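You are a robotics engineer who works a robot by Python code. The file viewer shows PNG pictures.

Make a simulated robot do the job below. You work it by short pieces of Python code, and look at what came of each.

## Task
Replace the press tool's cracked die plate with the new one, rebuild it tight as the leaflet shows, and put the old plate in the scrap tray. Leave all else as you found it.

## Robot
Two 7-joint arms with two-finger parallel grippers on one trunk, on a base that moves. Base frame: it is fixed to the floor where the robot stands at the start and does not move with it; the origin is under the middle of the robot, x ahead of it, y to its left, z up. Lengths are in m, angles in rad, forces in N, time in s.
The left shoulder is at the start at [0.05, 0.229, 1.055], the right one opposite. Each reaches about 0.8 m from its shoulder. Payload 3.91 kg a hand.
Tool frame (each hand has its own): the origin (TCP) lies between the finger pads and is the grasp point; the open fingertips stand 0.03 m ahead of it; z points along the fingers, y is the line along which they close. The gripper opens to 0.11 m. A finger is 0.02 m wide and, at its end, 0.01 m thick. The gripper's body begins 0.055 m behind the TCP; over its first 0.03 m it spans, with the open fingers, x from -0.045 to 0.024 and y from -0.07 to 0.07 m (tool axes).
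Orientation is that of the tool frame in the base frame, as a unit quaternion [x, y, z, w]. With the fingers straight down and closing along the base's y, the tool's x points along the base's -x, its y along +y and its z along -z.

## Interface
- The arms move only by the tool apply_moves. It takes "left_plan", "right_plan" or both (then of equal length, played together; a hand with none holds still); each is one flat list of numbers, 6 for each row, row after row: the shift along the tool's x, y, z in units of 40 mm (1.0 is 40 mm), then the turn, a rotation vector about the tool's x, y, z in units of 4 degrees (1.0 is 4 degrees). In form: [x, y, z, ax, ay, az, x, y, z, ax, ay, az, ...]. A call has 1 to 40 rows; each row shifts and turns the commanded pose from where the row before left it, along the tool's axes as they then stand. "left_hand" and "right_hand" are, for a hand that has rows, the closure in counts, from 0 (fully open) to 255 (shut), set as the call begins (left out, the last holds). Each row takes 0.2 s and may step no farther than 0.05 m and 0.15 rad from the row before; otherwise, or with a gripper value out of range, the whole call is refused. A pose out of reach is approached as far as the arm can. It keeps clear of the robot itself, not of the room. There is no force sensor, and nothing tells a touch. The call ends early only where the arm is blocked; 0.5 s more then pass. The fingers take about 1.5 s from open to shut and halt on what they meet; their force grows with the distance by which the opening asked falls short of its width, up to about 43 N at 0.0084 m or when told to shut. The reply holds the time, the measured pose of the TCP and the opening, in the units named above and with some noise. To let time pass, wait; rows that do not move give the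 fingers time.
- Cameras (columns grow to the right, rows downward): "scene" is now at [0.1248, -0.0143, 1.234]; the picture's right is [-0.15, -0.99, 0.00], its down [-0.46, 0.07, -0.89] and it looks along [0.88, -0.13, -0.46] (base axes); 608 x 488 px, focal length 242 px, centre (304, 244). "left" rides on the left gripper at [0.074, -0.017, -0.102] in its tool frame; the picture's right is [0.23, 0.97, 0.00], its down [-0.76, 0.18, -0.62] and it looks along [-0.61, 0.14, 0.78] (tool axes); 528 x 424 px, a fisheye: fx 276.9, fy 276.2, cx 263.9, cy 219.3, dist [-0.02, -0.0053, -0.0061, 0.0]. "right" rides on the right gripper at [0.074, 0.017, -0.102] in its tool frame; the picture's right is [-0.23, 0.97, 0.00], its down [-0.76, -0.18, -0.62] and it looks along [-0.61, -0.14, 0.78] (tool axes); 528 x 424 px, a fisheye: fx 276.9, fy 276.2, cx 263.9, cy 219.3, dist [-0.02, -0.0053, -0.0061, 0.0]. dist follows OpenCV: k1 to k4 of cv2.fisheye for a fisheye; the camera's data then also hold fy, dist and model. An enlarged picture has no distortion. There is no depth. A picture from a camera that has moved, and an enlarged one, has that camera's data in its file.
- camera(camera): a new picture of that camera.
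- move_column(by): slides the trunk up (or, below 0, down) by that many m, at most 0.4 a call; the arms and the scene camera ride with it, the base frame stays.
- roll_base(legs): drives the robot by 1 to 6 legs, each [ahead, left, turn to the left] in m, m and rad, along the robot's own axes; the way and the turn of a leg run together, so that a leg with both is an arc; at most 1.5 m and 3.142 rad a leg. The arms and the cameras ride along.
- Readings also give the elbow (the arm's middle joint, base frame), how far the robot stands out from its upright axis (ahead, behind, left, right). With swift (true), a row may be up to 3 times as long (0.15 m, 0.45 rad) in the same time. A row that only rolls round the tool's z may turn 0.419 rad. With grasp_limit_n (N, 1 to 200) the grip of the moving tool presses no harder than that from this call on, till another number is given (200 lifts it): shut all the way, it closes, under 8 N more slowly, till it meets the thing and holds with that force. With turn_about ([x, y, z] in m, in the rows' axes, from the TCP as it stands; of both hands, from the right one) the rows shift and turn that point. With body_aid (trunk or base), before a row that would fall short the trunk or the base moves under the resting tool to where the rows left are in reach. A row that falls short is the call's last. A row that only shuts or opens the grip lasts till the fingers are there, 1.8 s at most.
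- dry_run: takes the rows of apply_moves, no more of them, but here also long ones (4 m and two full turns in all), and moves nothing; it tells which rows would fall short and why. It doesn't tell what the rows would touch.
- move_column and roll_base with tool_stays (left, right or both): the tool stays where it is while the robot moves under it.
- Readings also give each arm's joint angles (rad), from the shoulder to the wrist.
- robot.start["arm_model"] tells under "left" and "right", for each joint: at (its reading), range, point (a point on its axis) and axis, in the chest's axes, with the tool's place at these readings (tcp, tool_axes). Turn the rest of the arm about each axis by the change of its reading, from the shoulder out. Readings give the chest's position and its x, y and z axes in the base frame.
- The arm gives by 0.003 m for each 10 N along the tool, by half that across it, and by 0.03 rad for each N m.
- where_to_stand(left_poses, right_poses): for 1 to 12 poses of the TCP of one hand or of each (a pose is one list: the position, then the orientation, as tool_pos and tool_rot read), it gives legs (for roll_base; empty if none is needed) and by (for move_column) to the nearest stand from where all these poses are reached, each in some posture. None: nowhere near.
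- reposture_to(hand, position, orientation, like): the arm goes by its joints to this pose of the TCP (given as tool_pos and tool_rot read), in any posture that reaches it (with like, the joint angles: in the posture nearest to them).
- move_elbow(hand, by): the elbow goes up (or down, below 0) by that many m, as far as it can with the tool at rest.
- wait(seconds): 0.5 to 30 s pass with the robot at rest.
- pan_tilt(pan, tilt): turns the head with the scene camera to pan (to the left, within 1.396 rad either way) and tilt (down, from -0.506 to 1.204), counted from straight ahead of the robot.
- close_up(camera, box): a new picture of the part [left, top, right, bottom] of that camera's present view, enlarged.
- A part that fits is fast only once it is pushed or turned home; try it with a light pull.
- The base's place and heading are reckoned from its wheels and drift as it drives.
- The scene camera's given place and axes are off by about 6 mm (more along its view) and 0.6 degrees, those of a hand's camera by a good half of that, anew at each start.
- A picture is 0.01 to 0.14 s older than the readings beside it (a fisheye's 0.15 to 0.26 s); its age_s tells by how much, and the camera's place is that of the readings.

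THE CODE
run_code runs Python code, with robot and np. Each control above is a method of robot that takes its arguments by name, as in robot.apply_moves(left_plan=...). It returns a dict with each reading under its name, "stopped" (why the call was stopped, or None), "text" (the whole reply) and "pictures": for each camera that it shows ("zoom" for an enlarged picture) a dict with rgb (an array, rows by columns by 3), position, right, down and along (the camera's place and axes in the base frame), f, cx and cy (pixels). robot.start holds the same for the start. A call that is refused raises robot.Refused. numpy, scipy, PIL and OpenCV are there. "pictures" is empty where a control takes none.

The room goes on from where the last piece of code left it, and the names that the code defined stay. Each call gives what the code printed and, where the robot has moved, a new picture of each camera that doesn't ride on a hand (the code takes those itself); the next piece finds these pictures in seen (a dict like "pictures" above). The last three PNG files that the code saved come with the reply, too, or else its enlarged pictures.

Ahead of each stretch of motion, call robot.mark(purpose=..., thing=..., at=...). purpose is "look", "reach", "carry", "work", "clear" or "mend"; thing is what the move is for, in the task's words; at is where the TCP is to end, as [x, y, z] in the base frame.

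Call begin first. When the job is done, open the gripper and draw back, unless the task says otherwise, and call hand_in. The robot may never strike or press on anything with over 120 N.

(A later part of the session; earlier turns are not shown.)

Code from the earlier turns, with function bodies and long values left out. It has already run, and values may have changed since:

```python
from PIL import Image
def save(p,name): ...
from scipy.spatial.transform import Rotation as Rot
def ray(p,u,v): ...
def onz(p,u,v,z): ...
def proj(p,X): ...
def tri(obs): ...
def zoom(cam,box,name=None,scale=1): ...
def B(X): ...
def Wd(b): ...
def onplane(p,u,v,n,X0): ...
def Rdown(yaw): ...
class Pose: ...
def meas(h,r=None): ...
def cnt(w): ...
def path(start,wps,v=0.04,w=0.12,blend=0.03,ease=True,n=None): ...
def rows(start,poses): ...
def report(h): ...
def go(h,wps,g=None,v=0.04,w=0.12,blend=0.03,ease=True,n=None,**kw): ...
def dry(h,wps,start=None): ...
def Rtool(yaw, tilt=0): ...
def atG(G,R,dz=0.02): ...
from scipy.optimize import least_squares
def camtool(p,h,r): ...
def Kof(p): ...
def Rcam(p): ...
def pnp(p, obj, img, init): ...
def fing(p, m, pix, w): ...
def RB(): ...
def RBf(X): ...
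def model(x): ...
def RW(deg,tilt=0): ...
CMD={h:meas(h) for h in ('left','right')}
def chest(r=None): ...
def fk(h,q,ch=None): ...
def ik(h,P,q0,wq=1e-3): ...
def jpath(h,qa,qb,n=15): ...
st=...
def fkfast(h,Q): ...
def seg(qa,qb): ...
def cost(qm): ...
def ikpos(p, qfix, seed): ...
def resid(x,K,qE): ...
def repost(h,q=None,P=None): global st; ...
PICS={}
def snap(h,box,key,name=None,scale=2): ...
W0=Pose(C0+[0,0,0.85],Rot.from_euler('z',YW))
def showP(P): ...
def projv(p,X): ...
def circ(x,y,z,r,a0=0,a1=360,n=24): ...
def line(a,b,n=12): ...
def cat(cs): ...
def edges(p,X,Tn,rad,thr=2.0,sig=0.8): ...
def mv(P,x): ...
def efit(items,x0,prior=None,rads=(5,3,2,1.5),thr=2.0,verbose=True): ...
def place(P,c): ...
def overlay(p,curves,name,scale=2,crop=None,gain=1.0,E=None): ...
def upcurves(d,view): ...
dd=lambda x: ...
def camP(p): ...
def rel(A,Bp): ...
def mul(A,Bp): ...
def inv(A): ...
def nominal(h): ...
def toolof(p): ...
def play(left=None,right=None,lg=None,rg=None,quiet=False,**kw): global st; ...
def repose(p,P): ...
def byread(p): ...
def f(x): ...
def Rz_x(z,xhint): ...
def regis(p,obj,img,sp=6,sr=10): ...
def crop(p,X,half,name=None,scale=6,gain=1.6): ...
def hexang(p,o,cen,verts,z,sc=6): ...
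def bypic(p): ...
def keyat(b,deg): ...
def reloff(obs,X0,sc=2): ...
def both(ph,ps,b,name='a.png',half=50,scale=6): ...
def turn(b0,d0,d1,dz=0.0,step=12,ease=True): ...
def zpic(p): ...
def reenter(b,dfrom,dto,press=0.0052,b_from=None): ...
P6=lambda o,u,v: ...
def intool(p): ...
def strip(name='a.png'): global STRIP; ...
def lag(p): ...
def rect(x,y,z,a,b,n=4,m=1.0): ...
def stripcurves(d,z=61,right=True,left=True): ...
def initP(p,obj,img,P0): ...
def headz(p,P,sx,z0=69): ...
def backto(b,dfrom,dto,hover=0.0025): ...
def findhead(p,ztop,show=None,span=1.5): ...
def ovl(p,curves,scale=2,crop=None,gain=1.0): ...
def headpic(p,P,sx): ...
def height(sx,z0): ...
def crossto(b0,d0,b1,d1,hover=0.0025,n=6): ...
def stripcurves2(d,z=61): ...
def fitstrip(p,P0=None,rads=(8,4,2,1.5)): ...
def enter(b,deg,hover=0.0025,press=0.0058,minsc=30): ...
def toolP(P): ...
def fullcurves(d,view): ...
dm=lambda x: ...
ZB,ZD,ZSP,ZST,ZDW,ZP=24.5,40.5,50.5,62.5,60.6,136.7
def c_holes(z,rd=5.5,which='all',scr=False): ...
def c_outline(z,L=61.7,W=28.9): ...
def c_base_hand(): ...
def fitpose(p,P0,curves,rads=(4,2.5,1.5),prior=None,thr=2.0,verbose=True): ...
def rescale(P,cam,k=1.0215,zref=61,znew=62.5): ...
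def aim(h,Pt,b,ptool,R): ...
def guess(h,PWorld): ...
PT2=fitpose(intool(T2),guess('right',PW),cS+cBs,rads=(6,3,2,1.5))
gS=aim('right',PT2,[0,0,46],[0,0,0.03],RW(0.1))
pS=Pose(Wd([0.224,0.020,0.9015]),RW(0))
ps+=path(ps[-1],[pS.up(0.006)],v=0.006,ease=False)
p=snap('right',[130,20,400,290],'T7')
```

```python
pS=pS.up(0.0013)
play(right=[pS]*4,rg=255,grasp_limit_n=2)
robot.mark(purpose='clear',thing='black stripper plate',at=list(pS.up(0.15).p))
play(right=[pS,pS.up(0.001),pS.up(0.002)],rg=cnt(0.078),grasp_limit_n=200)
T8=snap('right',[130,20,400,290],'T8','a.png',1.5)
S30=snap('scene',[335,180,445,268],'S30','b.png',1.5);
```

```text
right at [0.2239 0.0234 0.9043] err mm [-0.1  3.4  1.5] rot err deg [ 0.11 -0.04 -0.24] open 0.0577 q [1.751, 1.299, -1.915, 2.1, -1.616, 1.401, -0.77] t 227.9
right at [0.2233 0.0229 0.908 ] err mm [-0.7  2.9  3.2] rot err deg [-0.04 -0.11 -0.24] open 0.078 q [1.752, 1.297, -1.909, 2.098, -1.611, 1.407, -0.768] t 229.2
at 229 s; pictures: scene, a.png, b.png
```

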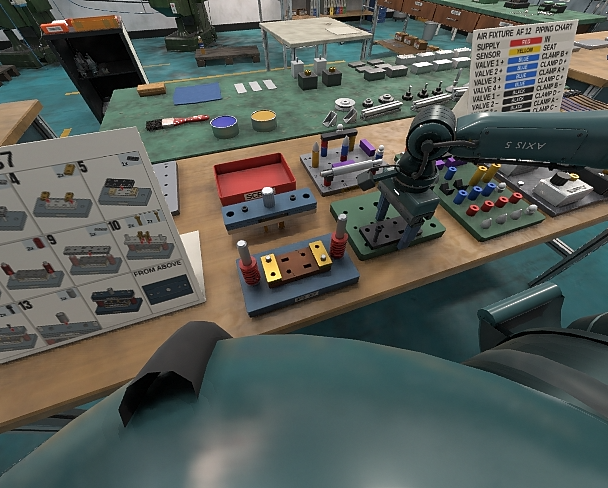

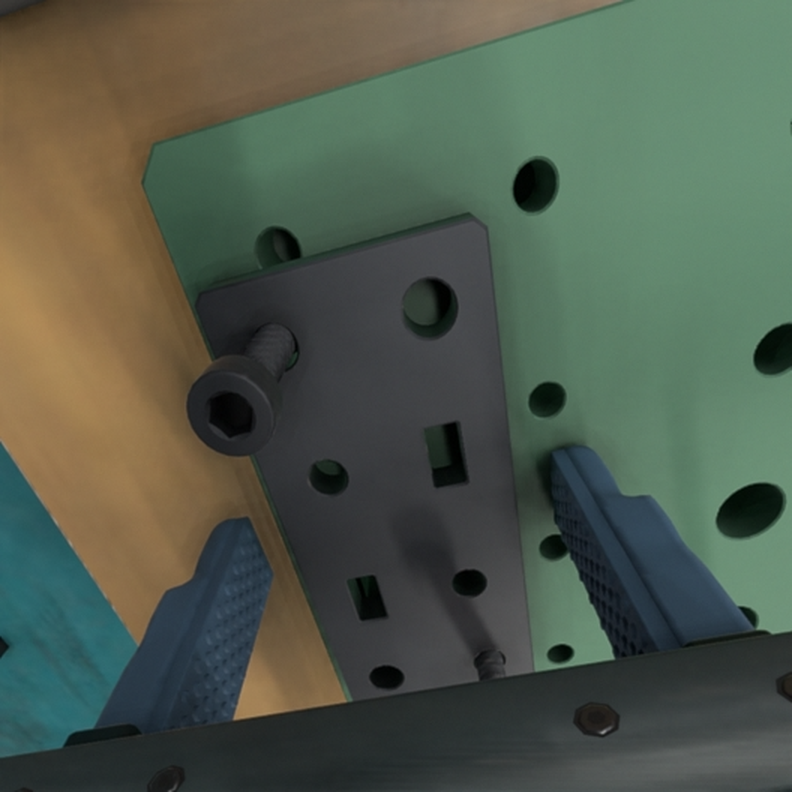

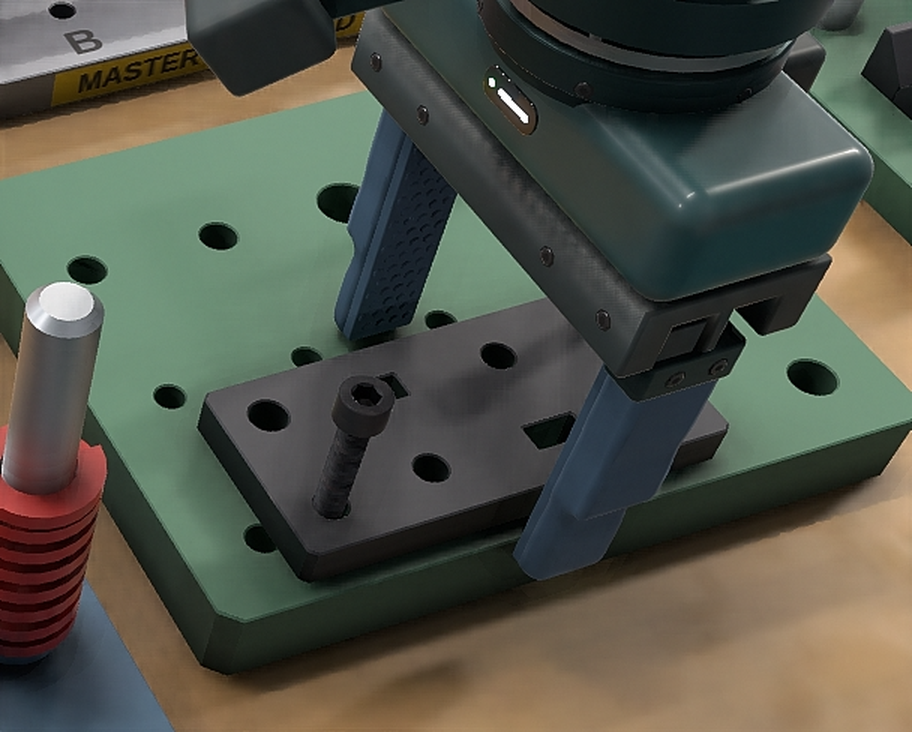

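```python
PW=mul(gS,PT2) if False else mul(PICS['T2']['cmd']['right'],PT2)
def tipat(PWorld,b,R,ptool=(0,0,0.03)): return Pose(PWorld.p+PWorld.R.apply(np.array(b)/1000)-R.apply(ptool),R)
RD=RW(0.0,8)
gD=tipat(PW,[-1,0,27.5],RD);print(B(gD.p))
robot.mark(purpose='reach',thing='cracked die plate',at=list(gD.p))
ps=path(CMD['right'],[Pose(Wd([0.224,0.02,1.04]),RW(0,2)),Pose(gD.p+[0,0,0.14],RD),gD.up(0.04)],v=0.04,blend=0.03)
play(right=ps+[ps[-1]])
T9=snap('right',[130,20,400,290],'T9','a.png',2)
```

```text
[0.0069 0.0045 0.9019]
right at [0.0063 0.0088 0.9424] err mm [-0.5  4.3  0.5] rot err deg [ 0.44 -0.05 -0.1 ] open 0.078 q [1.822, 0.723, -1.85, 2.155, -1.445, 1.241, -0.175] t 232.2
at 232 s; pictures: scene, a.png
```

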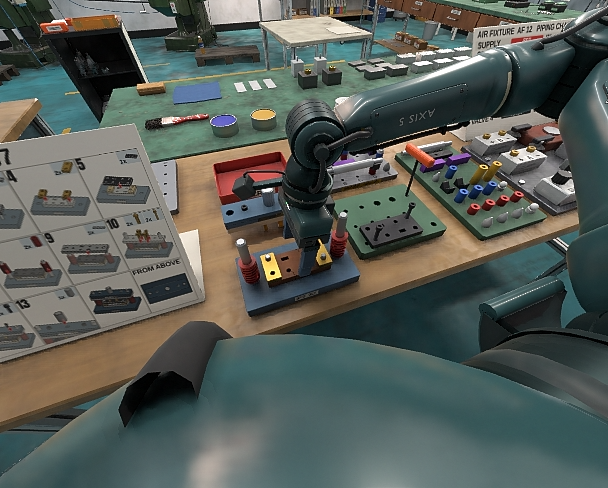

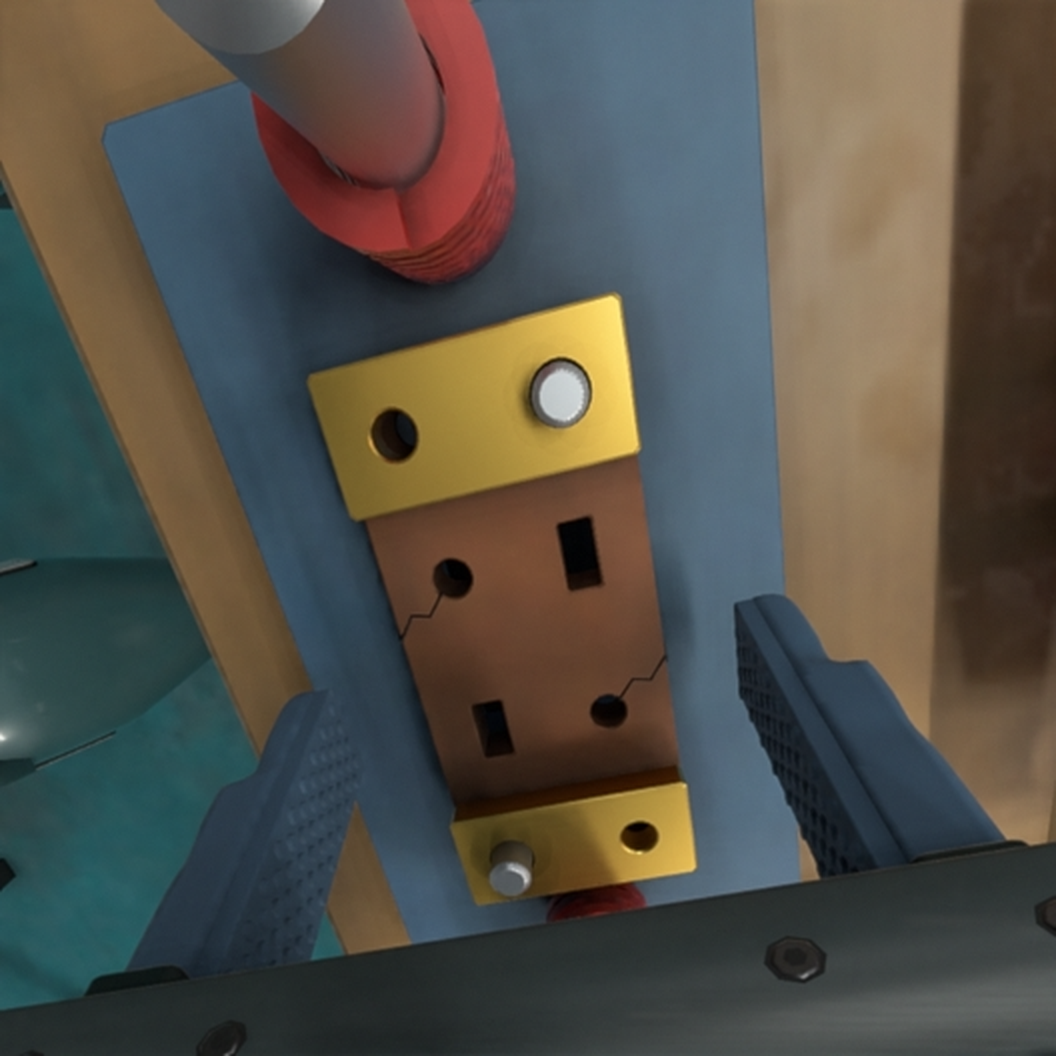

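```python
def c_punch(z): return [circ(-19,-14,z,4.6,n=16),rect(-18,14,z,7.5,4.1),circ(19,14,z,4.6,n=16),rect(18,-14,z,7.5,4.1)]
def c_spacer(s,z=ZSP,xi=36.,xo=62.,W=29.,rs=4.6): return [line((s*xi,-26,z),(s*xi,26,z),14),line((s*xo,-26,z),(s*xo,26,z),14),line((s*38,-W,z),(s*60,-W,z),8),line((s*38,W,z),(s*60,W,z),8),circ(s*49,s*16,z,rs,n=16)]
T9t=intool(T9)
objs=[(-19,-14,ZD),(19,14,ZD),(-18,14,ZD),(18,-14,ZD),(-49,-16,ZSP),(49,16,ZSP),(-49,16,ZDW),(49,-16,ZDW),(-108,-59.9,ZB)]
imgs=[(453,578),(608.5,710),(580.5,552),(493.5,728),(394,436),(639,837),(561,394),(510,877),(102,141)]
P,e=pnp(T9t,[np.array(o)/1000 for o in objs],[np.array(i)/2 for i in imgs],guess('right',PW));print(toolP(P),e)
cb=[line((-106,-59.9,ZB),(-10,-59.9,ZB),16),line((-110,-56,ZB),(-110,-34,ZB),8),line((-105,59.9,ZB),(-15,59.9,ZB),16)]
def cv(x): return place(mv(P,x),cat(c_punch(ZD)+cb+c_spacer(-1,x[6],x[7],x[8],x[9],x[10])+c_spacer(1,x[6],x[7],x[8],x[9],x[10])+[circ(-49,16,x[11],x[12],n=16),circ(49,-16,x[11],x[12],n=12),line((-30,-29,ZD),(30,-29,ZD)),line((-30,29,ZD),(30,29,ZD))]))
x=efit([(T9t,cv)],np.r_[np.zeros(6),ZSP,36,62,29,4.6,ZDW,3.65],rads=(3,2,1.5));PT9=mv(P,x);print(toolP(PT9),x[6:])
Image.fromarray(ovl(T9t,[cv(x)],2)).save('a.png')
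PW9=mul(CMD['right'],PT9);print(showP(PW9),showP(PW))
```

```text
[-9.73 -0.63 98.08] rot [ 0.42 -8.1  -0.13] 0.5115958668746367
edges 265 of 268 median px 0.29
[-10.    -0.91  97.37] rot [ 0.11 -8.31 -0.3 ] [50.1626 36.1237 61.8954 28.9069  4.4038 61.1875  3.8182]
[  3.22   3.57 844.13] zyx [-0.31 -0.31  0.09] [  3.86   4.33 844.74] zyx [-0.24 -0.34 -0.31]
at 232 s; pictures: a.png
```

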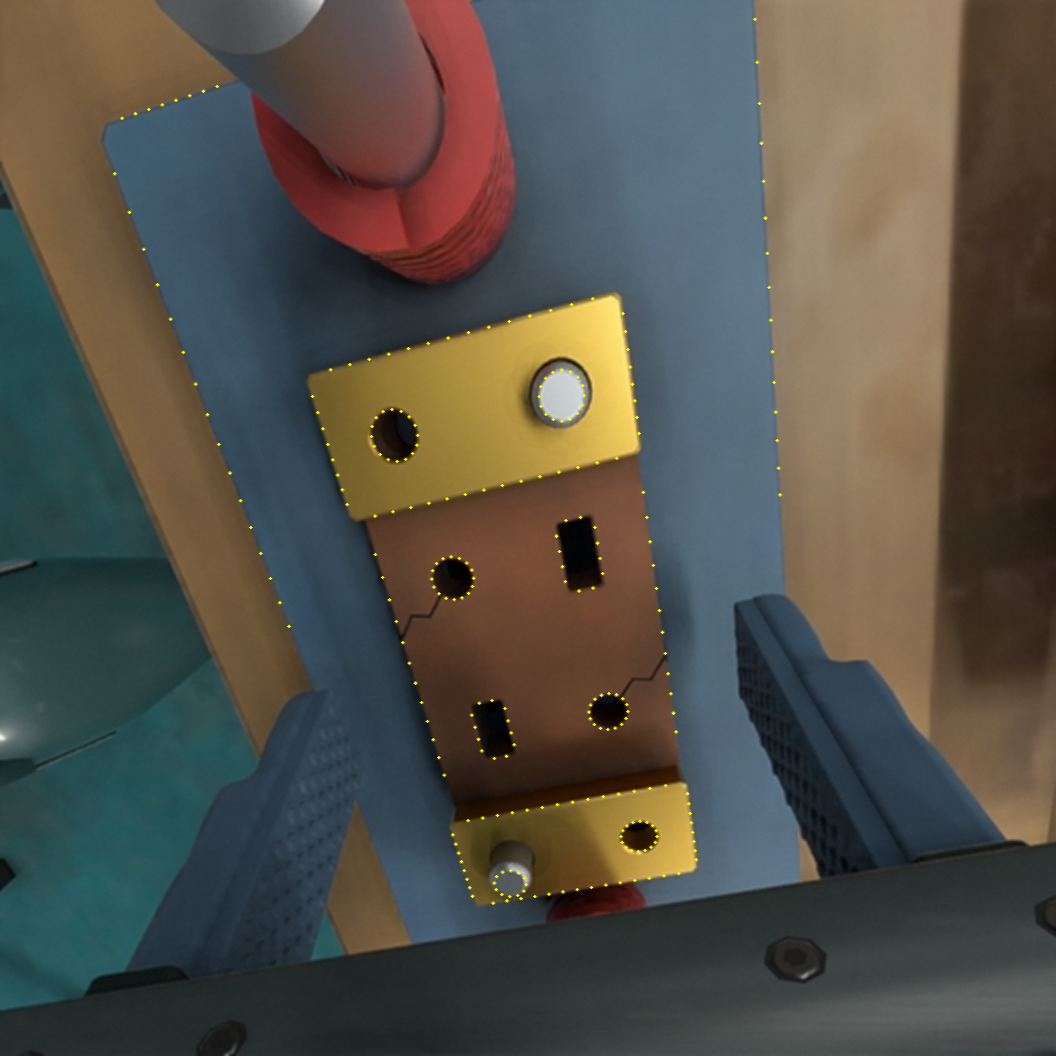

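```python
gD=tipat(PW9,[-1,0,28],RD);print(B(gD.p))
play(right=path(CMD['right'],[gD],v=0.02)+[gD],quiet=True)
T10=snap('right',[110,0,420,290],'T10')
cD=c_punch(ZD)+c_spacer(-1,50.3,rs=4.4)+[line((-30,-29,ZD),(-12,-29,ZD),6),line((-30,29,ZD),(10,29,ZD)),line((-105,59.9,ZB),(-40,59.9,ZB),12),line((-100,-59.9,ZB),(-45,-59.9,ZB),12)]
PT10=fitpose(intool(T10),guess('right',PW9),cD,rads=(6,3,2,1.5));print(toolP(PT10),'tip in press',(inv(PT10).p+inv(PT10).R.apply([0,0,0.03]))*1000)
g2=aim('right',PT10,[-1,0,28],[0,0,0.03],RD);assert np.linalg.norm(g2.p-gD.p)<0.003;gD=g2
play(right=[gD]*3,rg=255)
robot.mark(purpose='carry',thing='cracked die plate with the spacers',at=list(Wd([0.205,0.115,0.905])))
play(right=[gD.up(z) for z in (0.002,0.005,0.009,0.013,0.016,0.016)])
T11=snap('right',[110,0,420,290],'T11','a.png',1.5)
S31=snap('scene',[225,205,365,317],'S31','b.png',1.5);
```

```text
[0.0062 0.0035 0.9018]
edges 158 of 158 median px 0.42
[-3.44  0.33 60.07] rot [ 0.25 -8.   -0.23] tip in press [ 0.7753 -0.2091 30.2535]
right at [0.0046 0.0056 0.9066] err mm [0.1 1.8 7. ] rot err deg [ 0.1  -0.31  0.09] open 0.0577 q [1.747, 0.71, -1.897, 2.155, -1.553, 1.189, -0.145] t 234.5
right at [0.0035 0.0063 0.9186] err mm [-0.9  2.6  3. ] rot err deg [ 0.18 -0.1   0.1 ] open 0.0577 q [1.768, 0.716, -1.873, 2.161, -1.52, 1.21, -0.148] t 236.3
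at 236 s; pictures: scene, a.png, b.png
```

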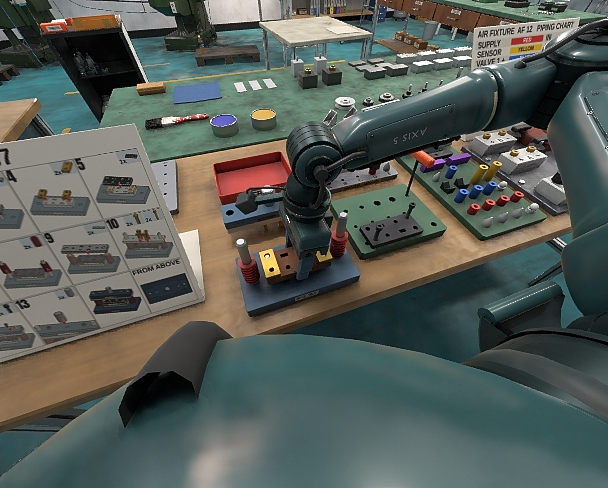

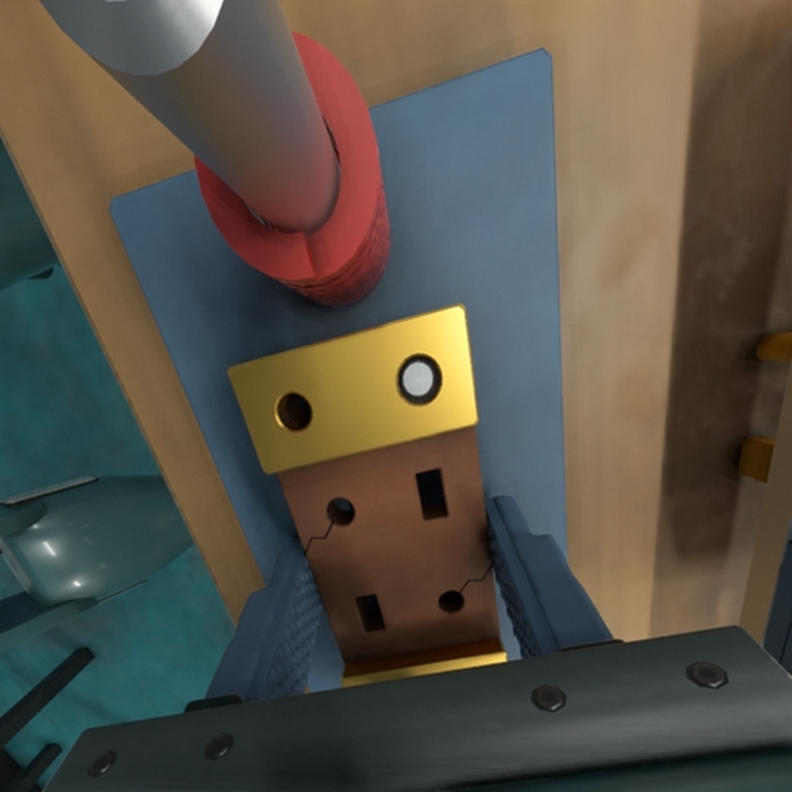

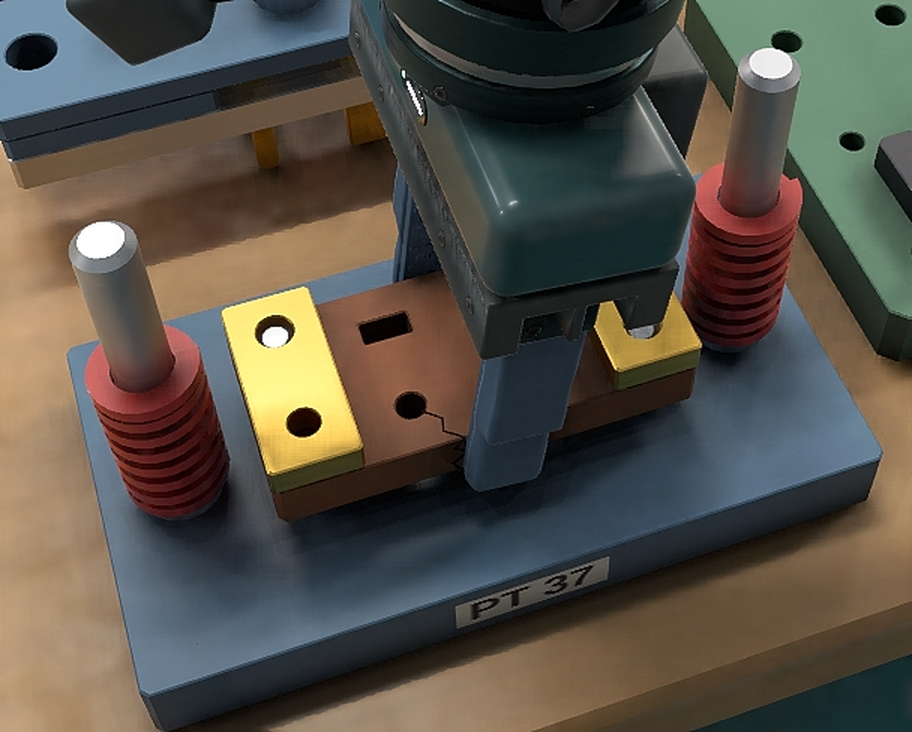

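```python
pD=Pose(Wd([0.205+0.004,0.113,0.9048-0.002]),RD)
ps=[gD.up(z) for z in (0.022,0.030,0.038,0.048)]
ps+=path(ps[-1],[gD.up(0.135),Pose(np.r_[pD.p[:2],gD.p[2]+0.135],RD),pD.up(0.012)],v=0.025,blend=0.025)
play(right=ps+[ps[-1]])
T12=snap('right',[110,0,420,290],'T12','a.png',1.5)
S32=snap('scene',[325,160,445,256],'S32','b.png',1.5);
# calibrate the fingertips' reach on the earlier set-down
c8=c_holes(ZST,which='L')+[circ(19,14,ZST,4.6,n=16),rect(18,-14,ZST,7.5,4.1),circ(49,-16,ZST,5.5,n=12),line((-58,28.9,ZST),(30,28.9,ZST),20),line((-61.7,-25,ZST),(-61.7,25,ZST),10)]
objs=[(-49,16,ZST),(-19,-14,ZST),(-18,14,ZST),(19,14,ZST),(18,-14,ZST),(49,-16,ZST)];imgs=[(429,308),(328,476),(446,454),(470,582),(367,597),(386,677)]
P,e=pnp(intool(T8),[np.array(o)/1000 for o in objs],[np.array(i)/1.5 for i in imgs],PT2);P=fitpose(intool(T8),P,c8,rads=(2,1.5));print('rack top in tool at T8',(P.p+P.R.apply([0,0,ZSP/1000]))*1000,toolP(P))
print('T8 z',zpic(T8),'contact z',zpic(PICS['T7']))
```

```text
right at [0.2085 0.1137 0.9167] err mm [-0.5  0.7  1.9] rot err deg [ 0.18 -0.1   0.1 ] open 0.0577 q [1.712, 1.08, -1.847, 1.723, -1.414, 1.33, -0.956] t 241.9
edges 114 of 114 median px 0.24
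rack top in tool at T8 [-0.6389  0.4157 35.2567] [-1.13  0.78 85.75] rot [ 0.41 -0.55 -0.1 ]
T8 z 0.9076975363356128 contact z 0.9060125277936708
at 242 s; pictures: scene, a.png, b.png
```

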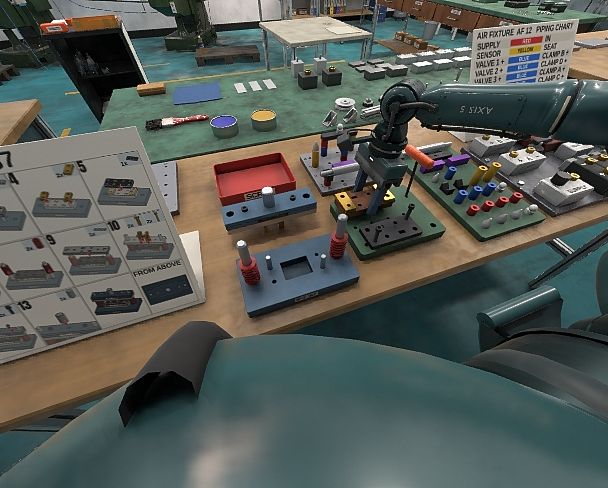

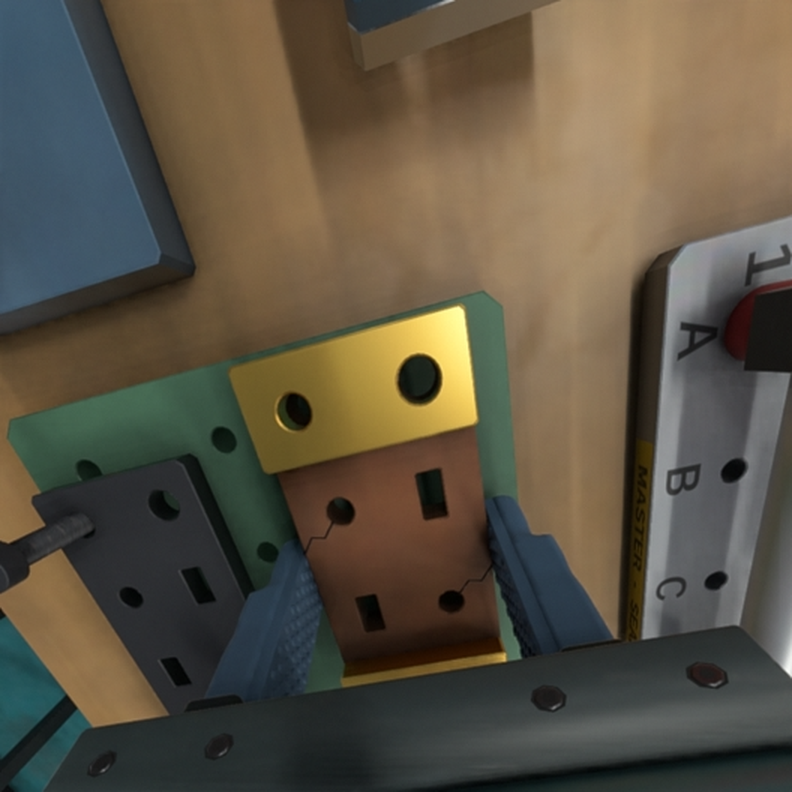

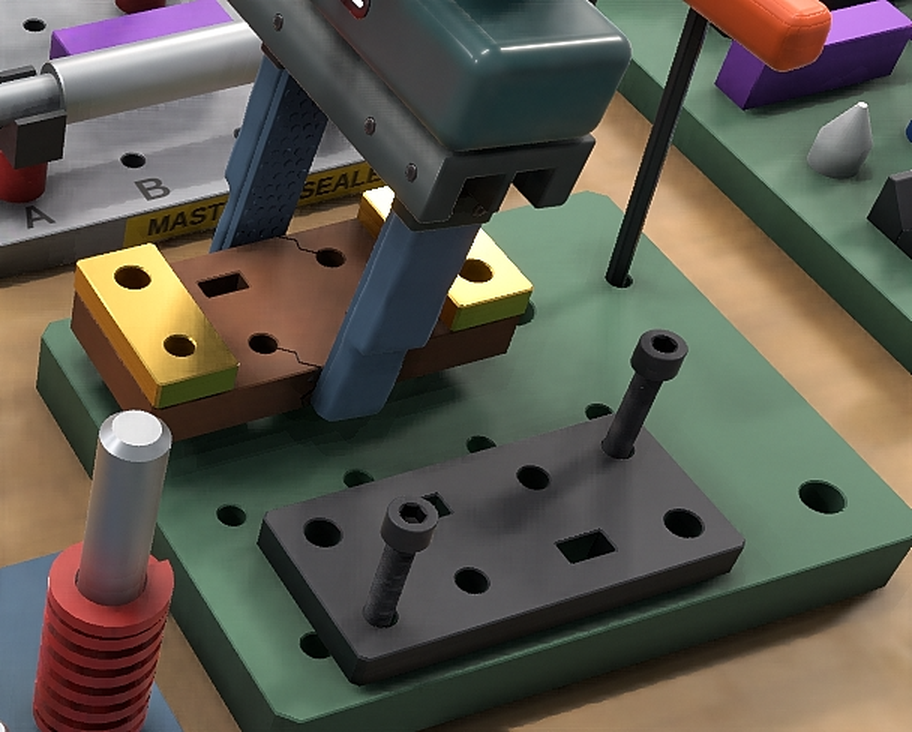

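```python
TIP=np.array([0,0,0.033])
play(right=[pD.up(z) for z in (0.007,0.003,0.0005,0.0005)])
p=snap('right',[110,0,420,290],'T13');print(lag(p))
robot.mark(purpose='clear',thing='cracked die plate',at=list(pD.up(0.05).p))
pD=pD.up(0.002)
play(right=[pD,pD.up(0.0005),pD.up(0.002)],rg=cnt(0.078),quiet=True)
# on to above the left spacer
RS=RW(0,8)
PDie=mul(CMD['right'].up(-0.002),PT10)   # the old plate's frame where it now lies
preSL=tipat(PDie,[-49,0,ZSP+25],RS,TIP)
robot.mark(purpose='reach',thing='left spacer',at=list(tipat(PDie,[-49,0,ZD+2.5],RS,TIP).p))
ps=path(CMD['right'],[pD.up(0.042),preSL],v=0.025,blend=0.02)
play(right=ps+[ps[-1]])
T14=snap('right',[130,20,400,290],'T14','a.png',1.5)
S33=snap('scene',[225,205,365,317],'S33','b.png',2);
```

```text
right at [0.2068 0.1134 0.9054] err mm [-2.2  0.4  2.1] rot err deg [ 0.04 -0.17 -0.02] open 0.0577 q [1.688, 1.079, -1.854, 1.717, -1.429, 1.306, -0.958] t 242.7
2.3062977144905905
right at [0.1583 0.1177 0.954 ] err mm [-1.3  4.5  1. ] rot err deg [ 0.1  -0.31  0.09] open 0.0779 q [1.796, 0.983, -1.834, 1.754, -1.361, 1.382, -0.826] t 245.6
at 246 s; pictures: scene, a.png, b.png
```

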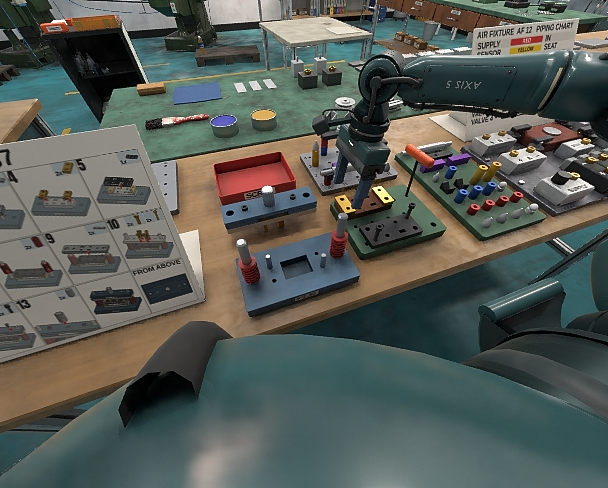

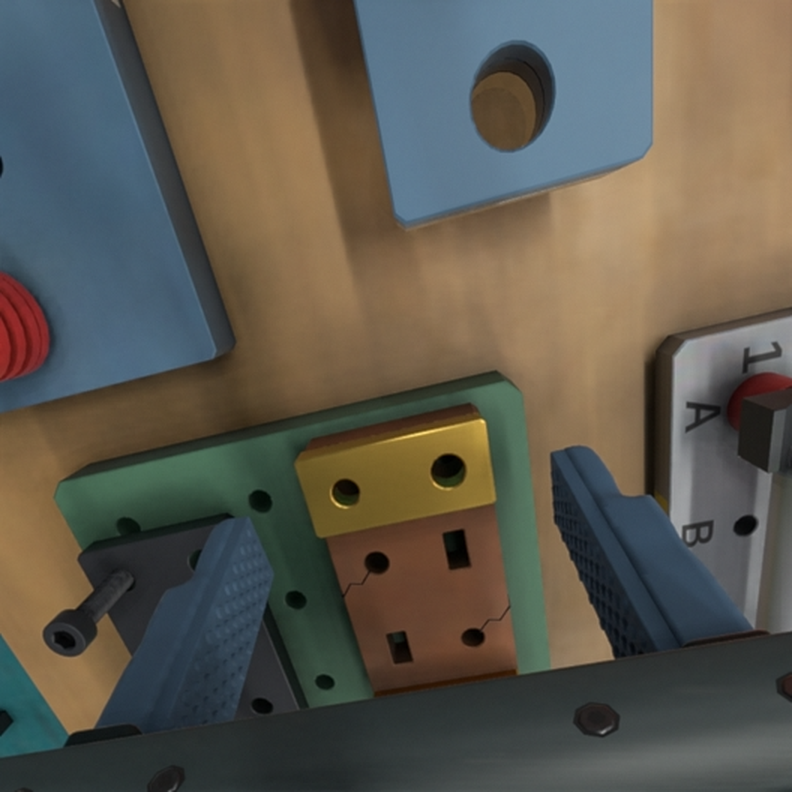

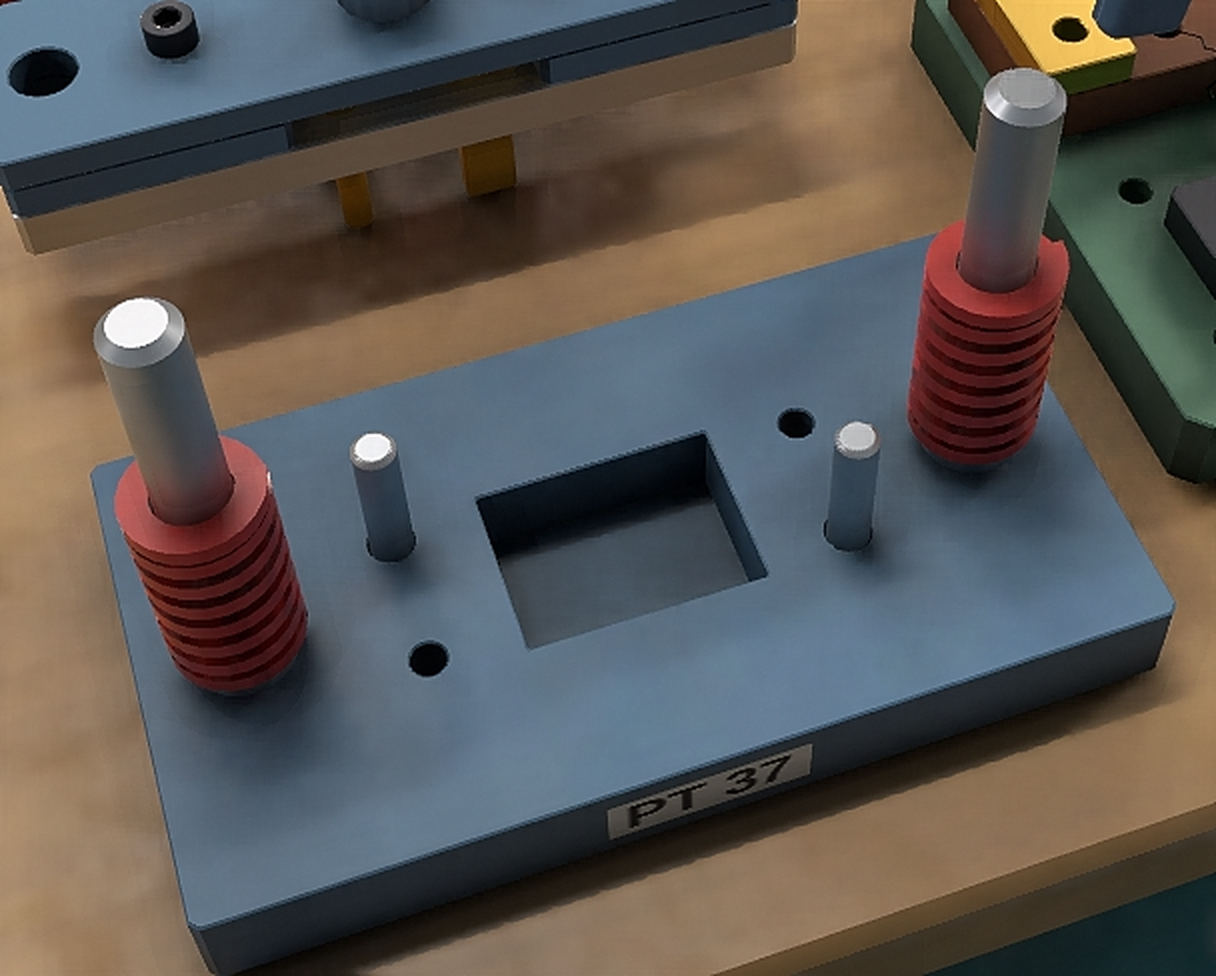

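```python
N0=snap('left',[130,40,410,320],'N0')
N0t=intool(N0)
objs=[(49,16,ZD),(49,-16,ZD),(19,14,ZD),(18,-14,ZD),(-18,14,ZD),(-19,-14,ZD)];imgs=[(450,292),(653,345),(426,492),(588,533),(393,685),(533,717)]
Rg=Rot.from_euler('y',np.radians(-10))*Rot.from_quat([1,0,0,0])
P,e=pnp(N0t,[np.array(o)/1000 for o in objs],[np.array(i)/2 for i in imgs],Pose([0,0,0.06],Rg));print(P,e)
cN=c_punch(ZD)+[circ(49,-16,ZD,5.6,n=20),circ(49,16,ZD,4.8,n=20),line((62,-25,ZD),(62,25,ZD),14),line((15,-29,ZD),(58,-29,ZD),14),line((15,29,ZD),(58,29,ZD),14),line((-45,29,ZD),(-20,29,ZD),6),line((-45,-29,ZD),(-20,-29,ZD),6)]
PN=fitpose(N0t,P,cN,rads=(3,2,1.5));print(PN.p*1000,np.degrees((Rot.from_quat([1,0,0,0]).inv()*PN.R).as_rotvec()))
print('plate centre, top and bottom, in tool',(PN.p+PN.R.apply([0,0,ZD/1000]))*1000,(PN.p+PN.R.apply([0,0,ZB/1000]))*1000)
Image.fromarray(ovl(N0t,[place(PN,cat(cN))],2)).save('a.png')
PRd=Pose(Wd([0.0015,0.0065,0.8475]),W0.R)     # the press by the arms' readings
def holdat(PWorld,Pin,dz=0): return mul(PWorld.up(dz),inv(Pin))
print(B(holdat(PRd,PN).p),np.degrees((RW(180,10).inv()*holdat(PRd,PN).R).as_rotvec()))
RL=RW(180,10)
hl=lambda dz:Pose(holdat(PRd,PN,dz).p,RL)
print(dry('left',[hl(0.16),hl(0.05),hl(0)]))
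q,e=ik('left',hl(0.05),np.array(st['left_joint angles']));print(q,B(fk('left',q)[1][3]))
```

```text
Pose([-0.0063 -0.0016  0.0576],[ 0.9958 -0.0025  0.0909  0.0132]) 0.4482125782745969
edges 148 of 150 median px 0.4
[-7.1671 -2.2441 56.9575] [-0.8162 11.8356  0.1666]
plate centre, top and bottom, in tool [ 1.1385 -2.8291 17.3226] [-2.1427 -2.598  32.9809]
[-0.0032  0.0034  0.9047] [0.7972 1.8358 0.2367]
every row is in reach
[ 1.6392  0.0844 -1.6038  1.7418 -1.5221  1.3589  0.0782] [-0.3367  0.0063  1.152 ]
at 246 s; pictures: scene, a.png
```

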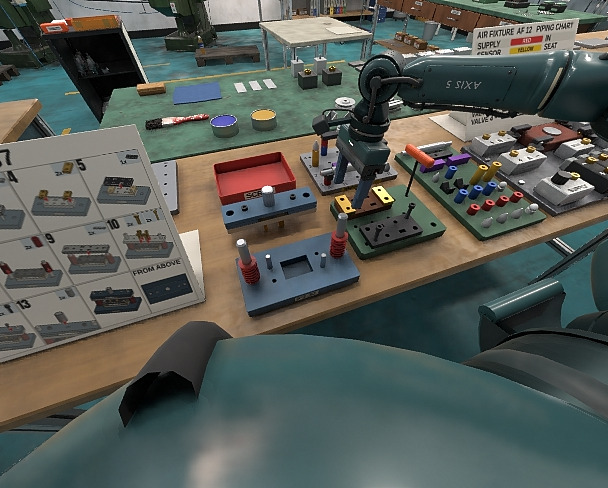

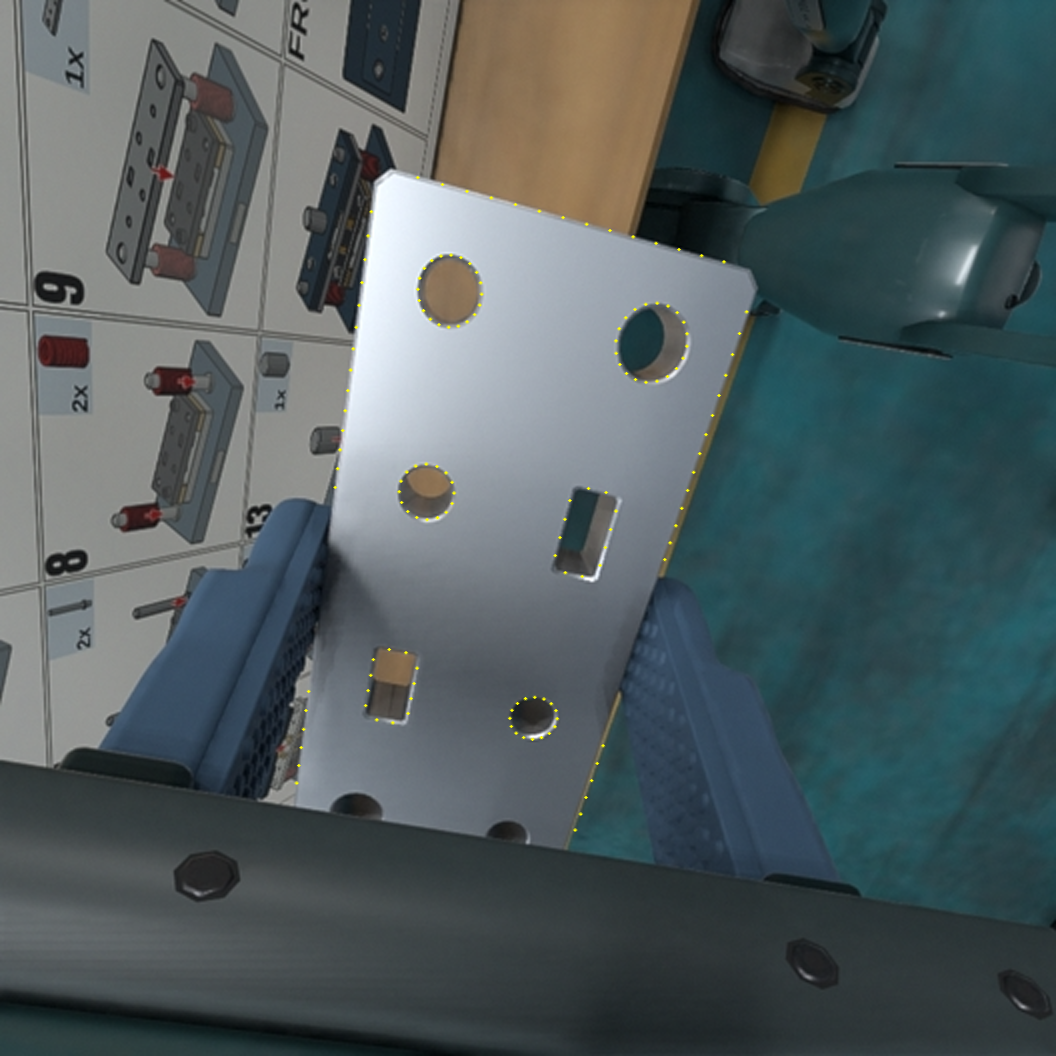

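```python
Rpl=Rot.from_euler('y',np.radians(-10))*Rot.from_quat([1,0,0,0])
cN=c_punch(ZD)+[circ(49,-16,ZD,5.7,n=20),circ(49,16,ZD,4.9,n=20),line((61.6,-25,ZD),(61.6,25,ZD),14),line((15,-28.6,ZD),(58,-28.6,ZD),14),line((15,28.6,ZD),(58,28.6,ZD),14)]
Xc=PN.p+PN.R.apply([0.03,0,ZD/1000]);P0=Pose(Xc-Rpl.apply([0.03,0,ZD/1000]),Rpl)
PN=fitpose(N0t,P0,cN,rads=(4,2,1.5),prior=lambda x:x[3:5]/2);print(PN.p*1000,np.degrees((Rpl.inv()*PN.R).as_rotvec()))
robot.mark(purpose='carry',thing='new die plate',at=list(hl(0).p))
ps=path(CMD['left'],[hl(0.15),hl(0.072)],v=0.035,blend=0.03)
play(left=ps+[ps[-1]])
N1=snap('left',[130,10,410,290],'N1','a.png',2)
S34=snap('scene',[225,205,365,317],'S34','b.png',2);
```

```text
edges 133 of 138 median px 0.41
[-5.032  -3.1034 57.372 ] [ 0.0565 -1.0865 -0.1814]
left at [-0.0034  0.0052  0.9762] err mm [-1.   1.7 -0.8] rot err deg [-0.1  -0.06 -0.22] open 0.0578 q [1.765, 0.08, -1.667, 1.731, -1.401, 1.29, 0.059] t 249.0
at 249 s; pictures: scene, a.png, b.png
```

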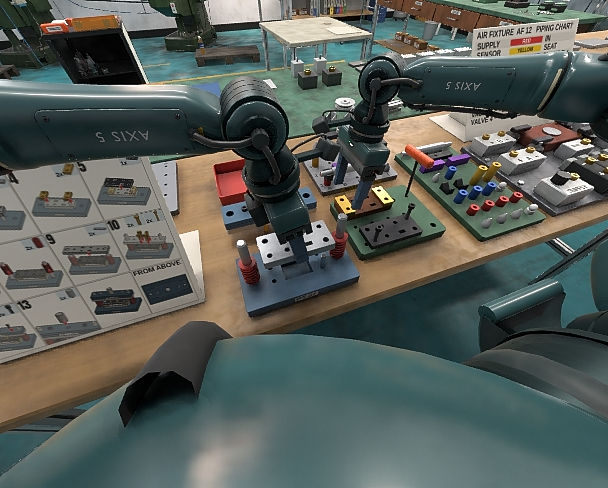

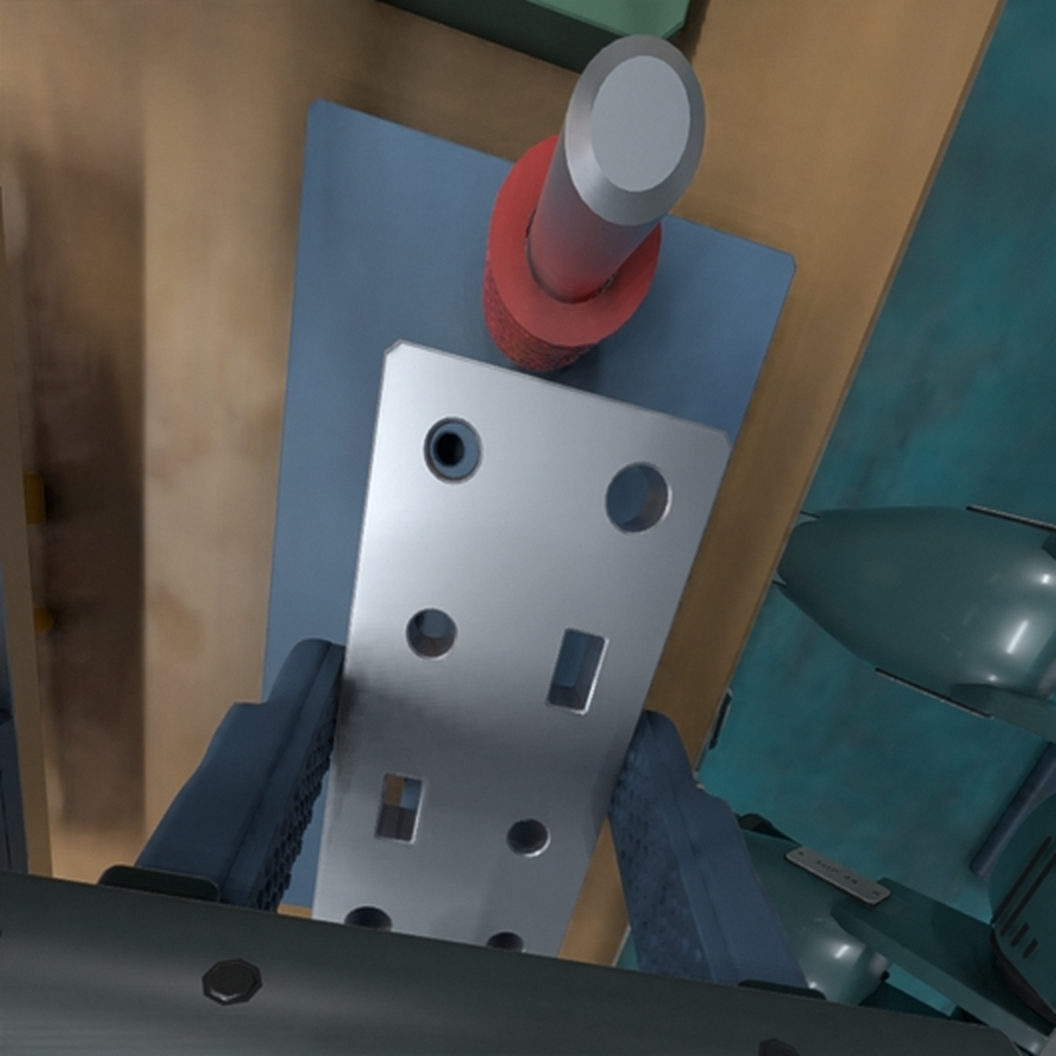

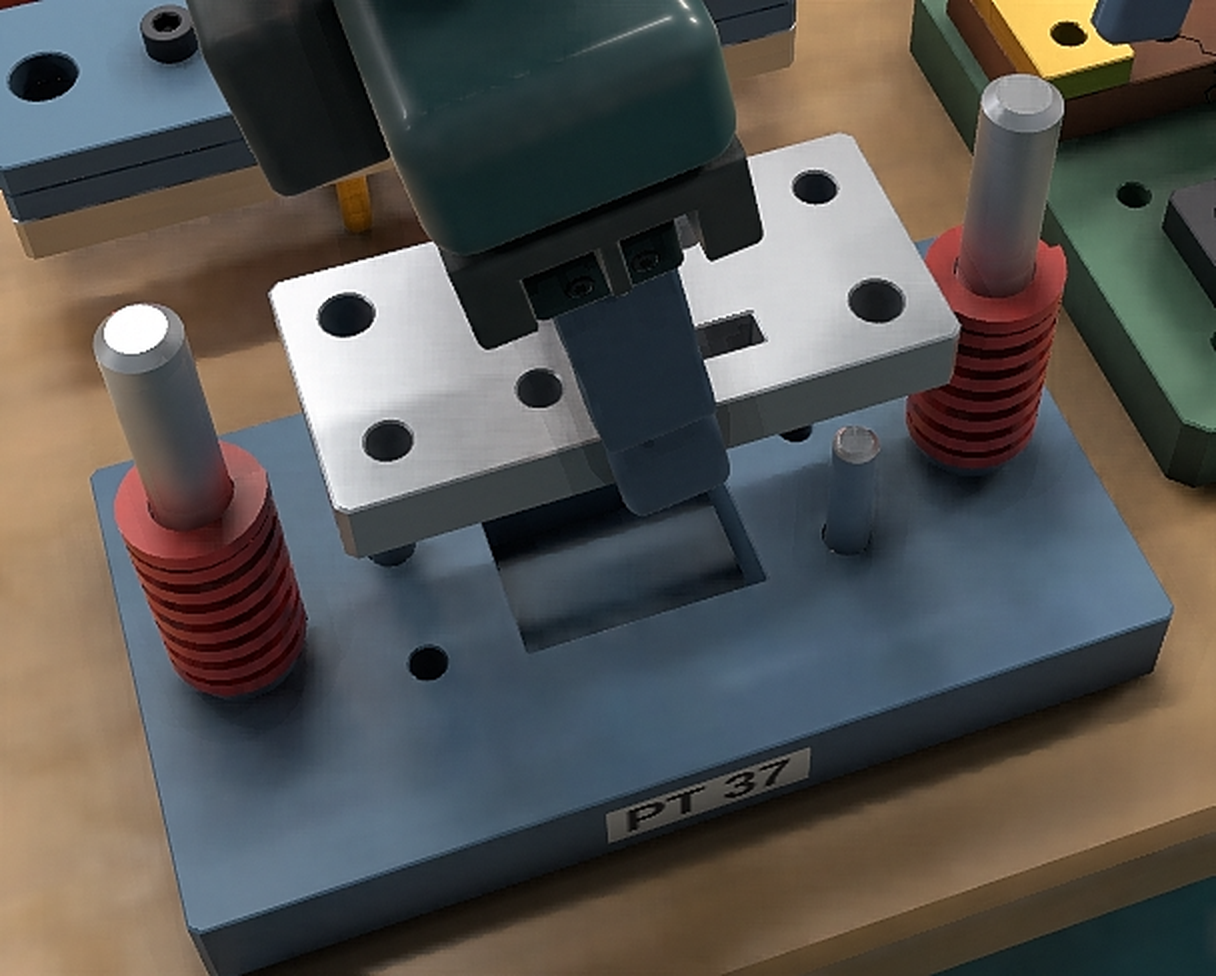

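```python
def pnp2(p,pairs,P0,sc=2,prior=True):
    def f(x):
        P=mv(P0,x);o=[proj(p,P.p+P.R.apply(np.array(a)/1000))*sc-np.array(b) for a,b in pairs]
        if prior: o.append(x[3:5]/5)
        return np.concatenate(o)
    s=least_squares(f,np.zeros(6));return mv(P0,s.x),np.round(np.abs(s.fun).max(),1)
cBS=[line((-106,-59.9,ZB),(106,-59.9,ZB),30),line((-110,-56,ZB),(-110,-15,ZB),10),line((-110,30,ZB),(-110,56,ZB),5),line((110,-56,ZB),(110,-5,ZB),12),circ(-86.1,0,ZP,5.5),circ(86.1,0,ZP,5.5)]
PS0=Pose(W0.p+[0,0,0.0056],W0.R)
P,e=pnp2(S33,[((-86.1,0,ZP),(137,322)),((86.1,0,ZP),(1026,89)),((-49,16,ZDW),(373,448)),((49,-16,ZDW),(857,437)),((-49,-16,ZB),(428.5,659)),((49,16,ZB),(796,423)),((-108,-59.9,ZB),(200,926))],PS0);print(showP(P),e)
def cv(x): return place(mv(P,x),cat(cBS+[circ(-49,-16,ZB,x[6],n=16),circ(49,16,ZB,x[6],n=16),circ(-49,16,x[7],x[8],n=16),circ(49,-16,x[7],x[8],n=16),line((-60,59.9,ZB),(85,59.9,ZB),20),rect(0,0,ZB,x[9],x[10],10)]))
x=efit([(S33,cv)],np.r_[np.zeros(6),4.2,ZDW,3.7,29.5,21.5],rads=(5,3,2,1.5));PS33=mv(P,x);print(showP(PS33),x[6:])
RHO,PKX,PKY=x[6],x[9],x[10]
def joint(views,D0,rads=(3,2,1.5),thr=2.0,sig=(50,50,50,20,20,100),tiltsig=None):
    """views: (picture, base pose guess, base curves, part curves). D: the part's frame in the base's frame."""
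    n=len(views);items=[]
    for i,(p,P0,cb,cp) in enumerate(views):
        cb=cat(cb);cp=cat(cp)
        def f(x,i=i,P0=P0,cb=cb,cp=cp):
            Pb=mv(P0,x[6+6*i:12+6*i]);return cat([place(Pb,cb),place(mul(Pb,mv(D0,x[:6])),cp)])
        items.append((p,f))
    x=efit(items,np.zeros(6+6*n),rads=rads,thr=thr,prior=lambda x:np.concatenate([x[:6]/np.array(sig)]+[x[9+6*i:11+6*i]/(tiltsig or 8) for i in range(n)]))
    joint.cur=[f(x) for p,f in items];joint.P=[mv(v[1],x[6+6*i:12+6*i]) for i,v in enumerate(views)]
    return mv(D0,x[:6])
def showD(D,z): 
    c=(D.p+D.R.apply([0,0,z/1000]))*1000-[0,0,z];return f"offset at z{z}: {np.round(c,2)} rot xyz deg {np.round(np.degrees(D.R.as_rotvec()),2)}"
N1t=intool(N1)
Pb1,e=pnp2(N1t,[((86.1,0,ZP),(641,123)),((108,59.9,ZB),(309,109)),((108,-59.9,ZB),(795,266)),((49,16,ZB),(449,447))],rel(CMD['left'],PRd));print(e)
Pbs,e=pnp2(S34,[((-86.1,0,ZP),(136,329)),((86.1,0,ZP),(1024,95)),((-49,-16,ZB),(428,662)),((49,-16,ZDW),(855,441)),((-108,-59.9,ZB),(199,930))],PS33);print(e)
Pps,e=pnp2(S34,[((-49,16,ZD),(346,314)),((49,-16,ZD),(876,300)),((-49,-16,ZD),(387,440)),((49,16,ZD),(815,187)),((-19,-14,ZD),(539,387))],Pbs.up(0.072));print(e,showD(rel(Pbs,Pps),ZB))
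cBH=[line((20,59.9,ZB),(106,59.9,ZB),20),line((110,15,ZB),(110,56,ZB),10),line((110,-56,ZB),(110,-30,ZB),8),line((65,-59.9,ZB),(106,-59.9,ZB),10),circ(86.1,0,ZP,5.5)]
Pb1=fitpose(N1t,Pb1,cBH+[circ(49,16,ZB,RHO,n=12)],rads=(3,2,1.5),prior=lambda x:x[3:5]/5);print(showD(rel(Pb1,PN),ZB))
cNS=[circ(-49,16,ZD,5.7,n=20),circ(49,-16,ZD,5.7,n=20),circ(-49,-16,ZD,4.9,n=20),circ(49,16,ZD,4.9,n=20),line((-58,-28.6,ZD),(-15,-28.6,ZD),10),line((20,-28.6,ZD),(58,-28.6,ZD),10),line((-61.6,-25,ZD),(-61.6,25,ZD),12),line((61.6,-25,ZD),(61.6,25,ZD),12),line((-58,28.6,ZD),(-30,28.6,ZD),8),line((42,28.6,ZD),(58,28.6,ZD),5)]
Pps=fitpose(S34,Pps,cNS,rads=(3,2,1.5),prior=lambda x:x[3:5]/5);Pbs=fitpose(S34,Pbs,cBS+[circ(-49,-16,ZB,RHO,n=16)],rads=(3,2,1.5),prior=lambda x:x[3:5]/5);print(showD(rel(Pbs,Pps),ZB))
```

```text
[  0.85   2.36 849.45] zyx [-0.11 -0.22 -0.34] 1.4
edges 217 of 219 median px 0.11
[  0.55   1.51 850.28] zyx [-0.01 -0.17 -0.44] [ 4.1702 60.9127  3.7045 28.0547 21.164 ]
1.4
0.7
0.5 offset at z24.5: [ 0.52 -2.27 69.32] rot xyz deg [-0.06 -0.05  0.24]
edges 84 of 84 median px 0.06
offset at z24.5: [ 1.67 -2.02 70.03] rot xyz deg [-0.01 -1.26  0.1 ]
edges 137 of 137 median px 0.37
edges 119 of 121 median px 0.14
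offset at z24.5: [ 0.5  -2.54 69.28] rot xyz deg [ 0.15 -0.08  0.12]
at 249 s; pictures: none, as the robot has not moved
```

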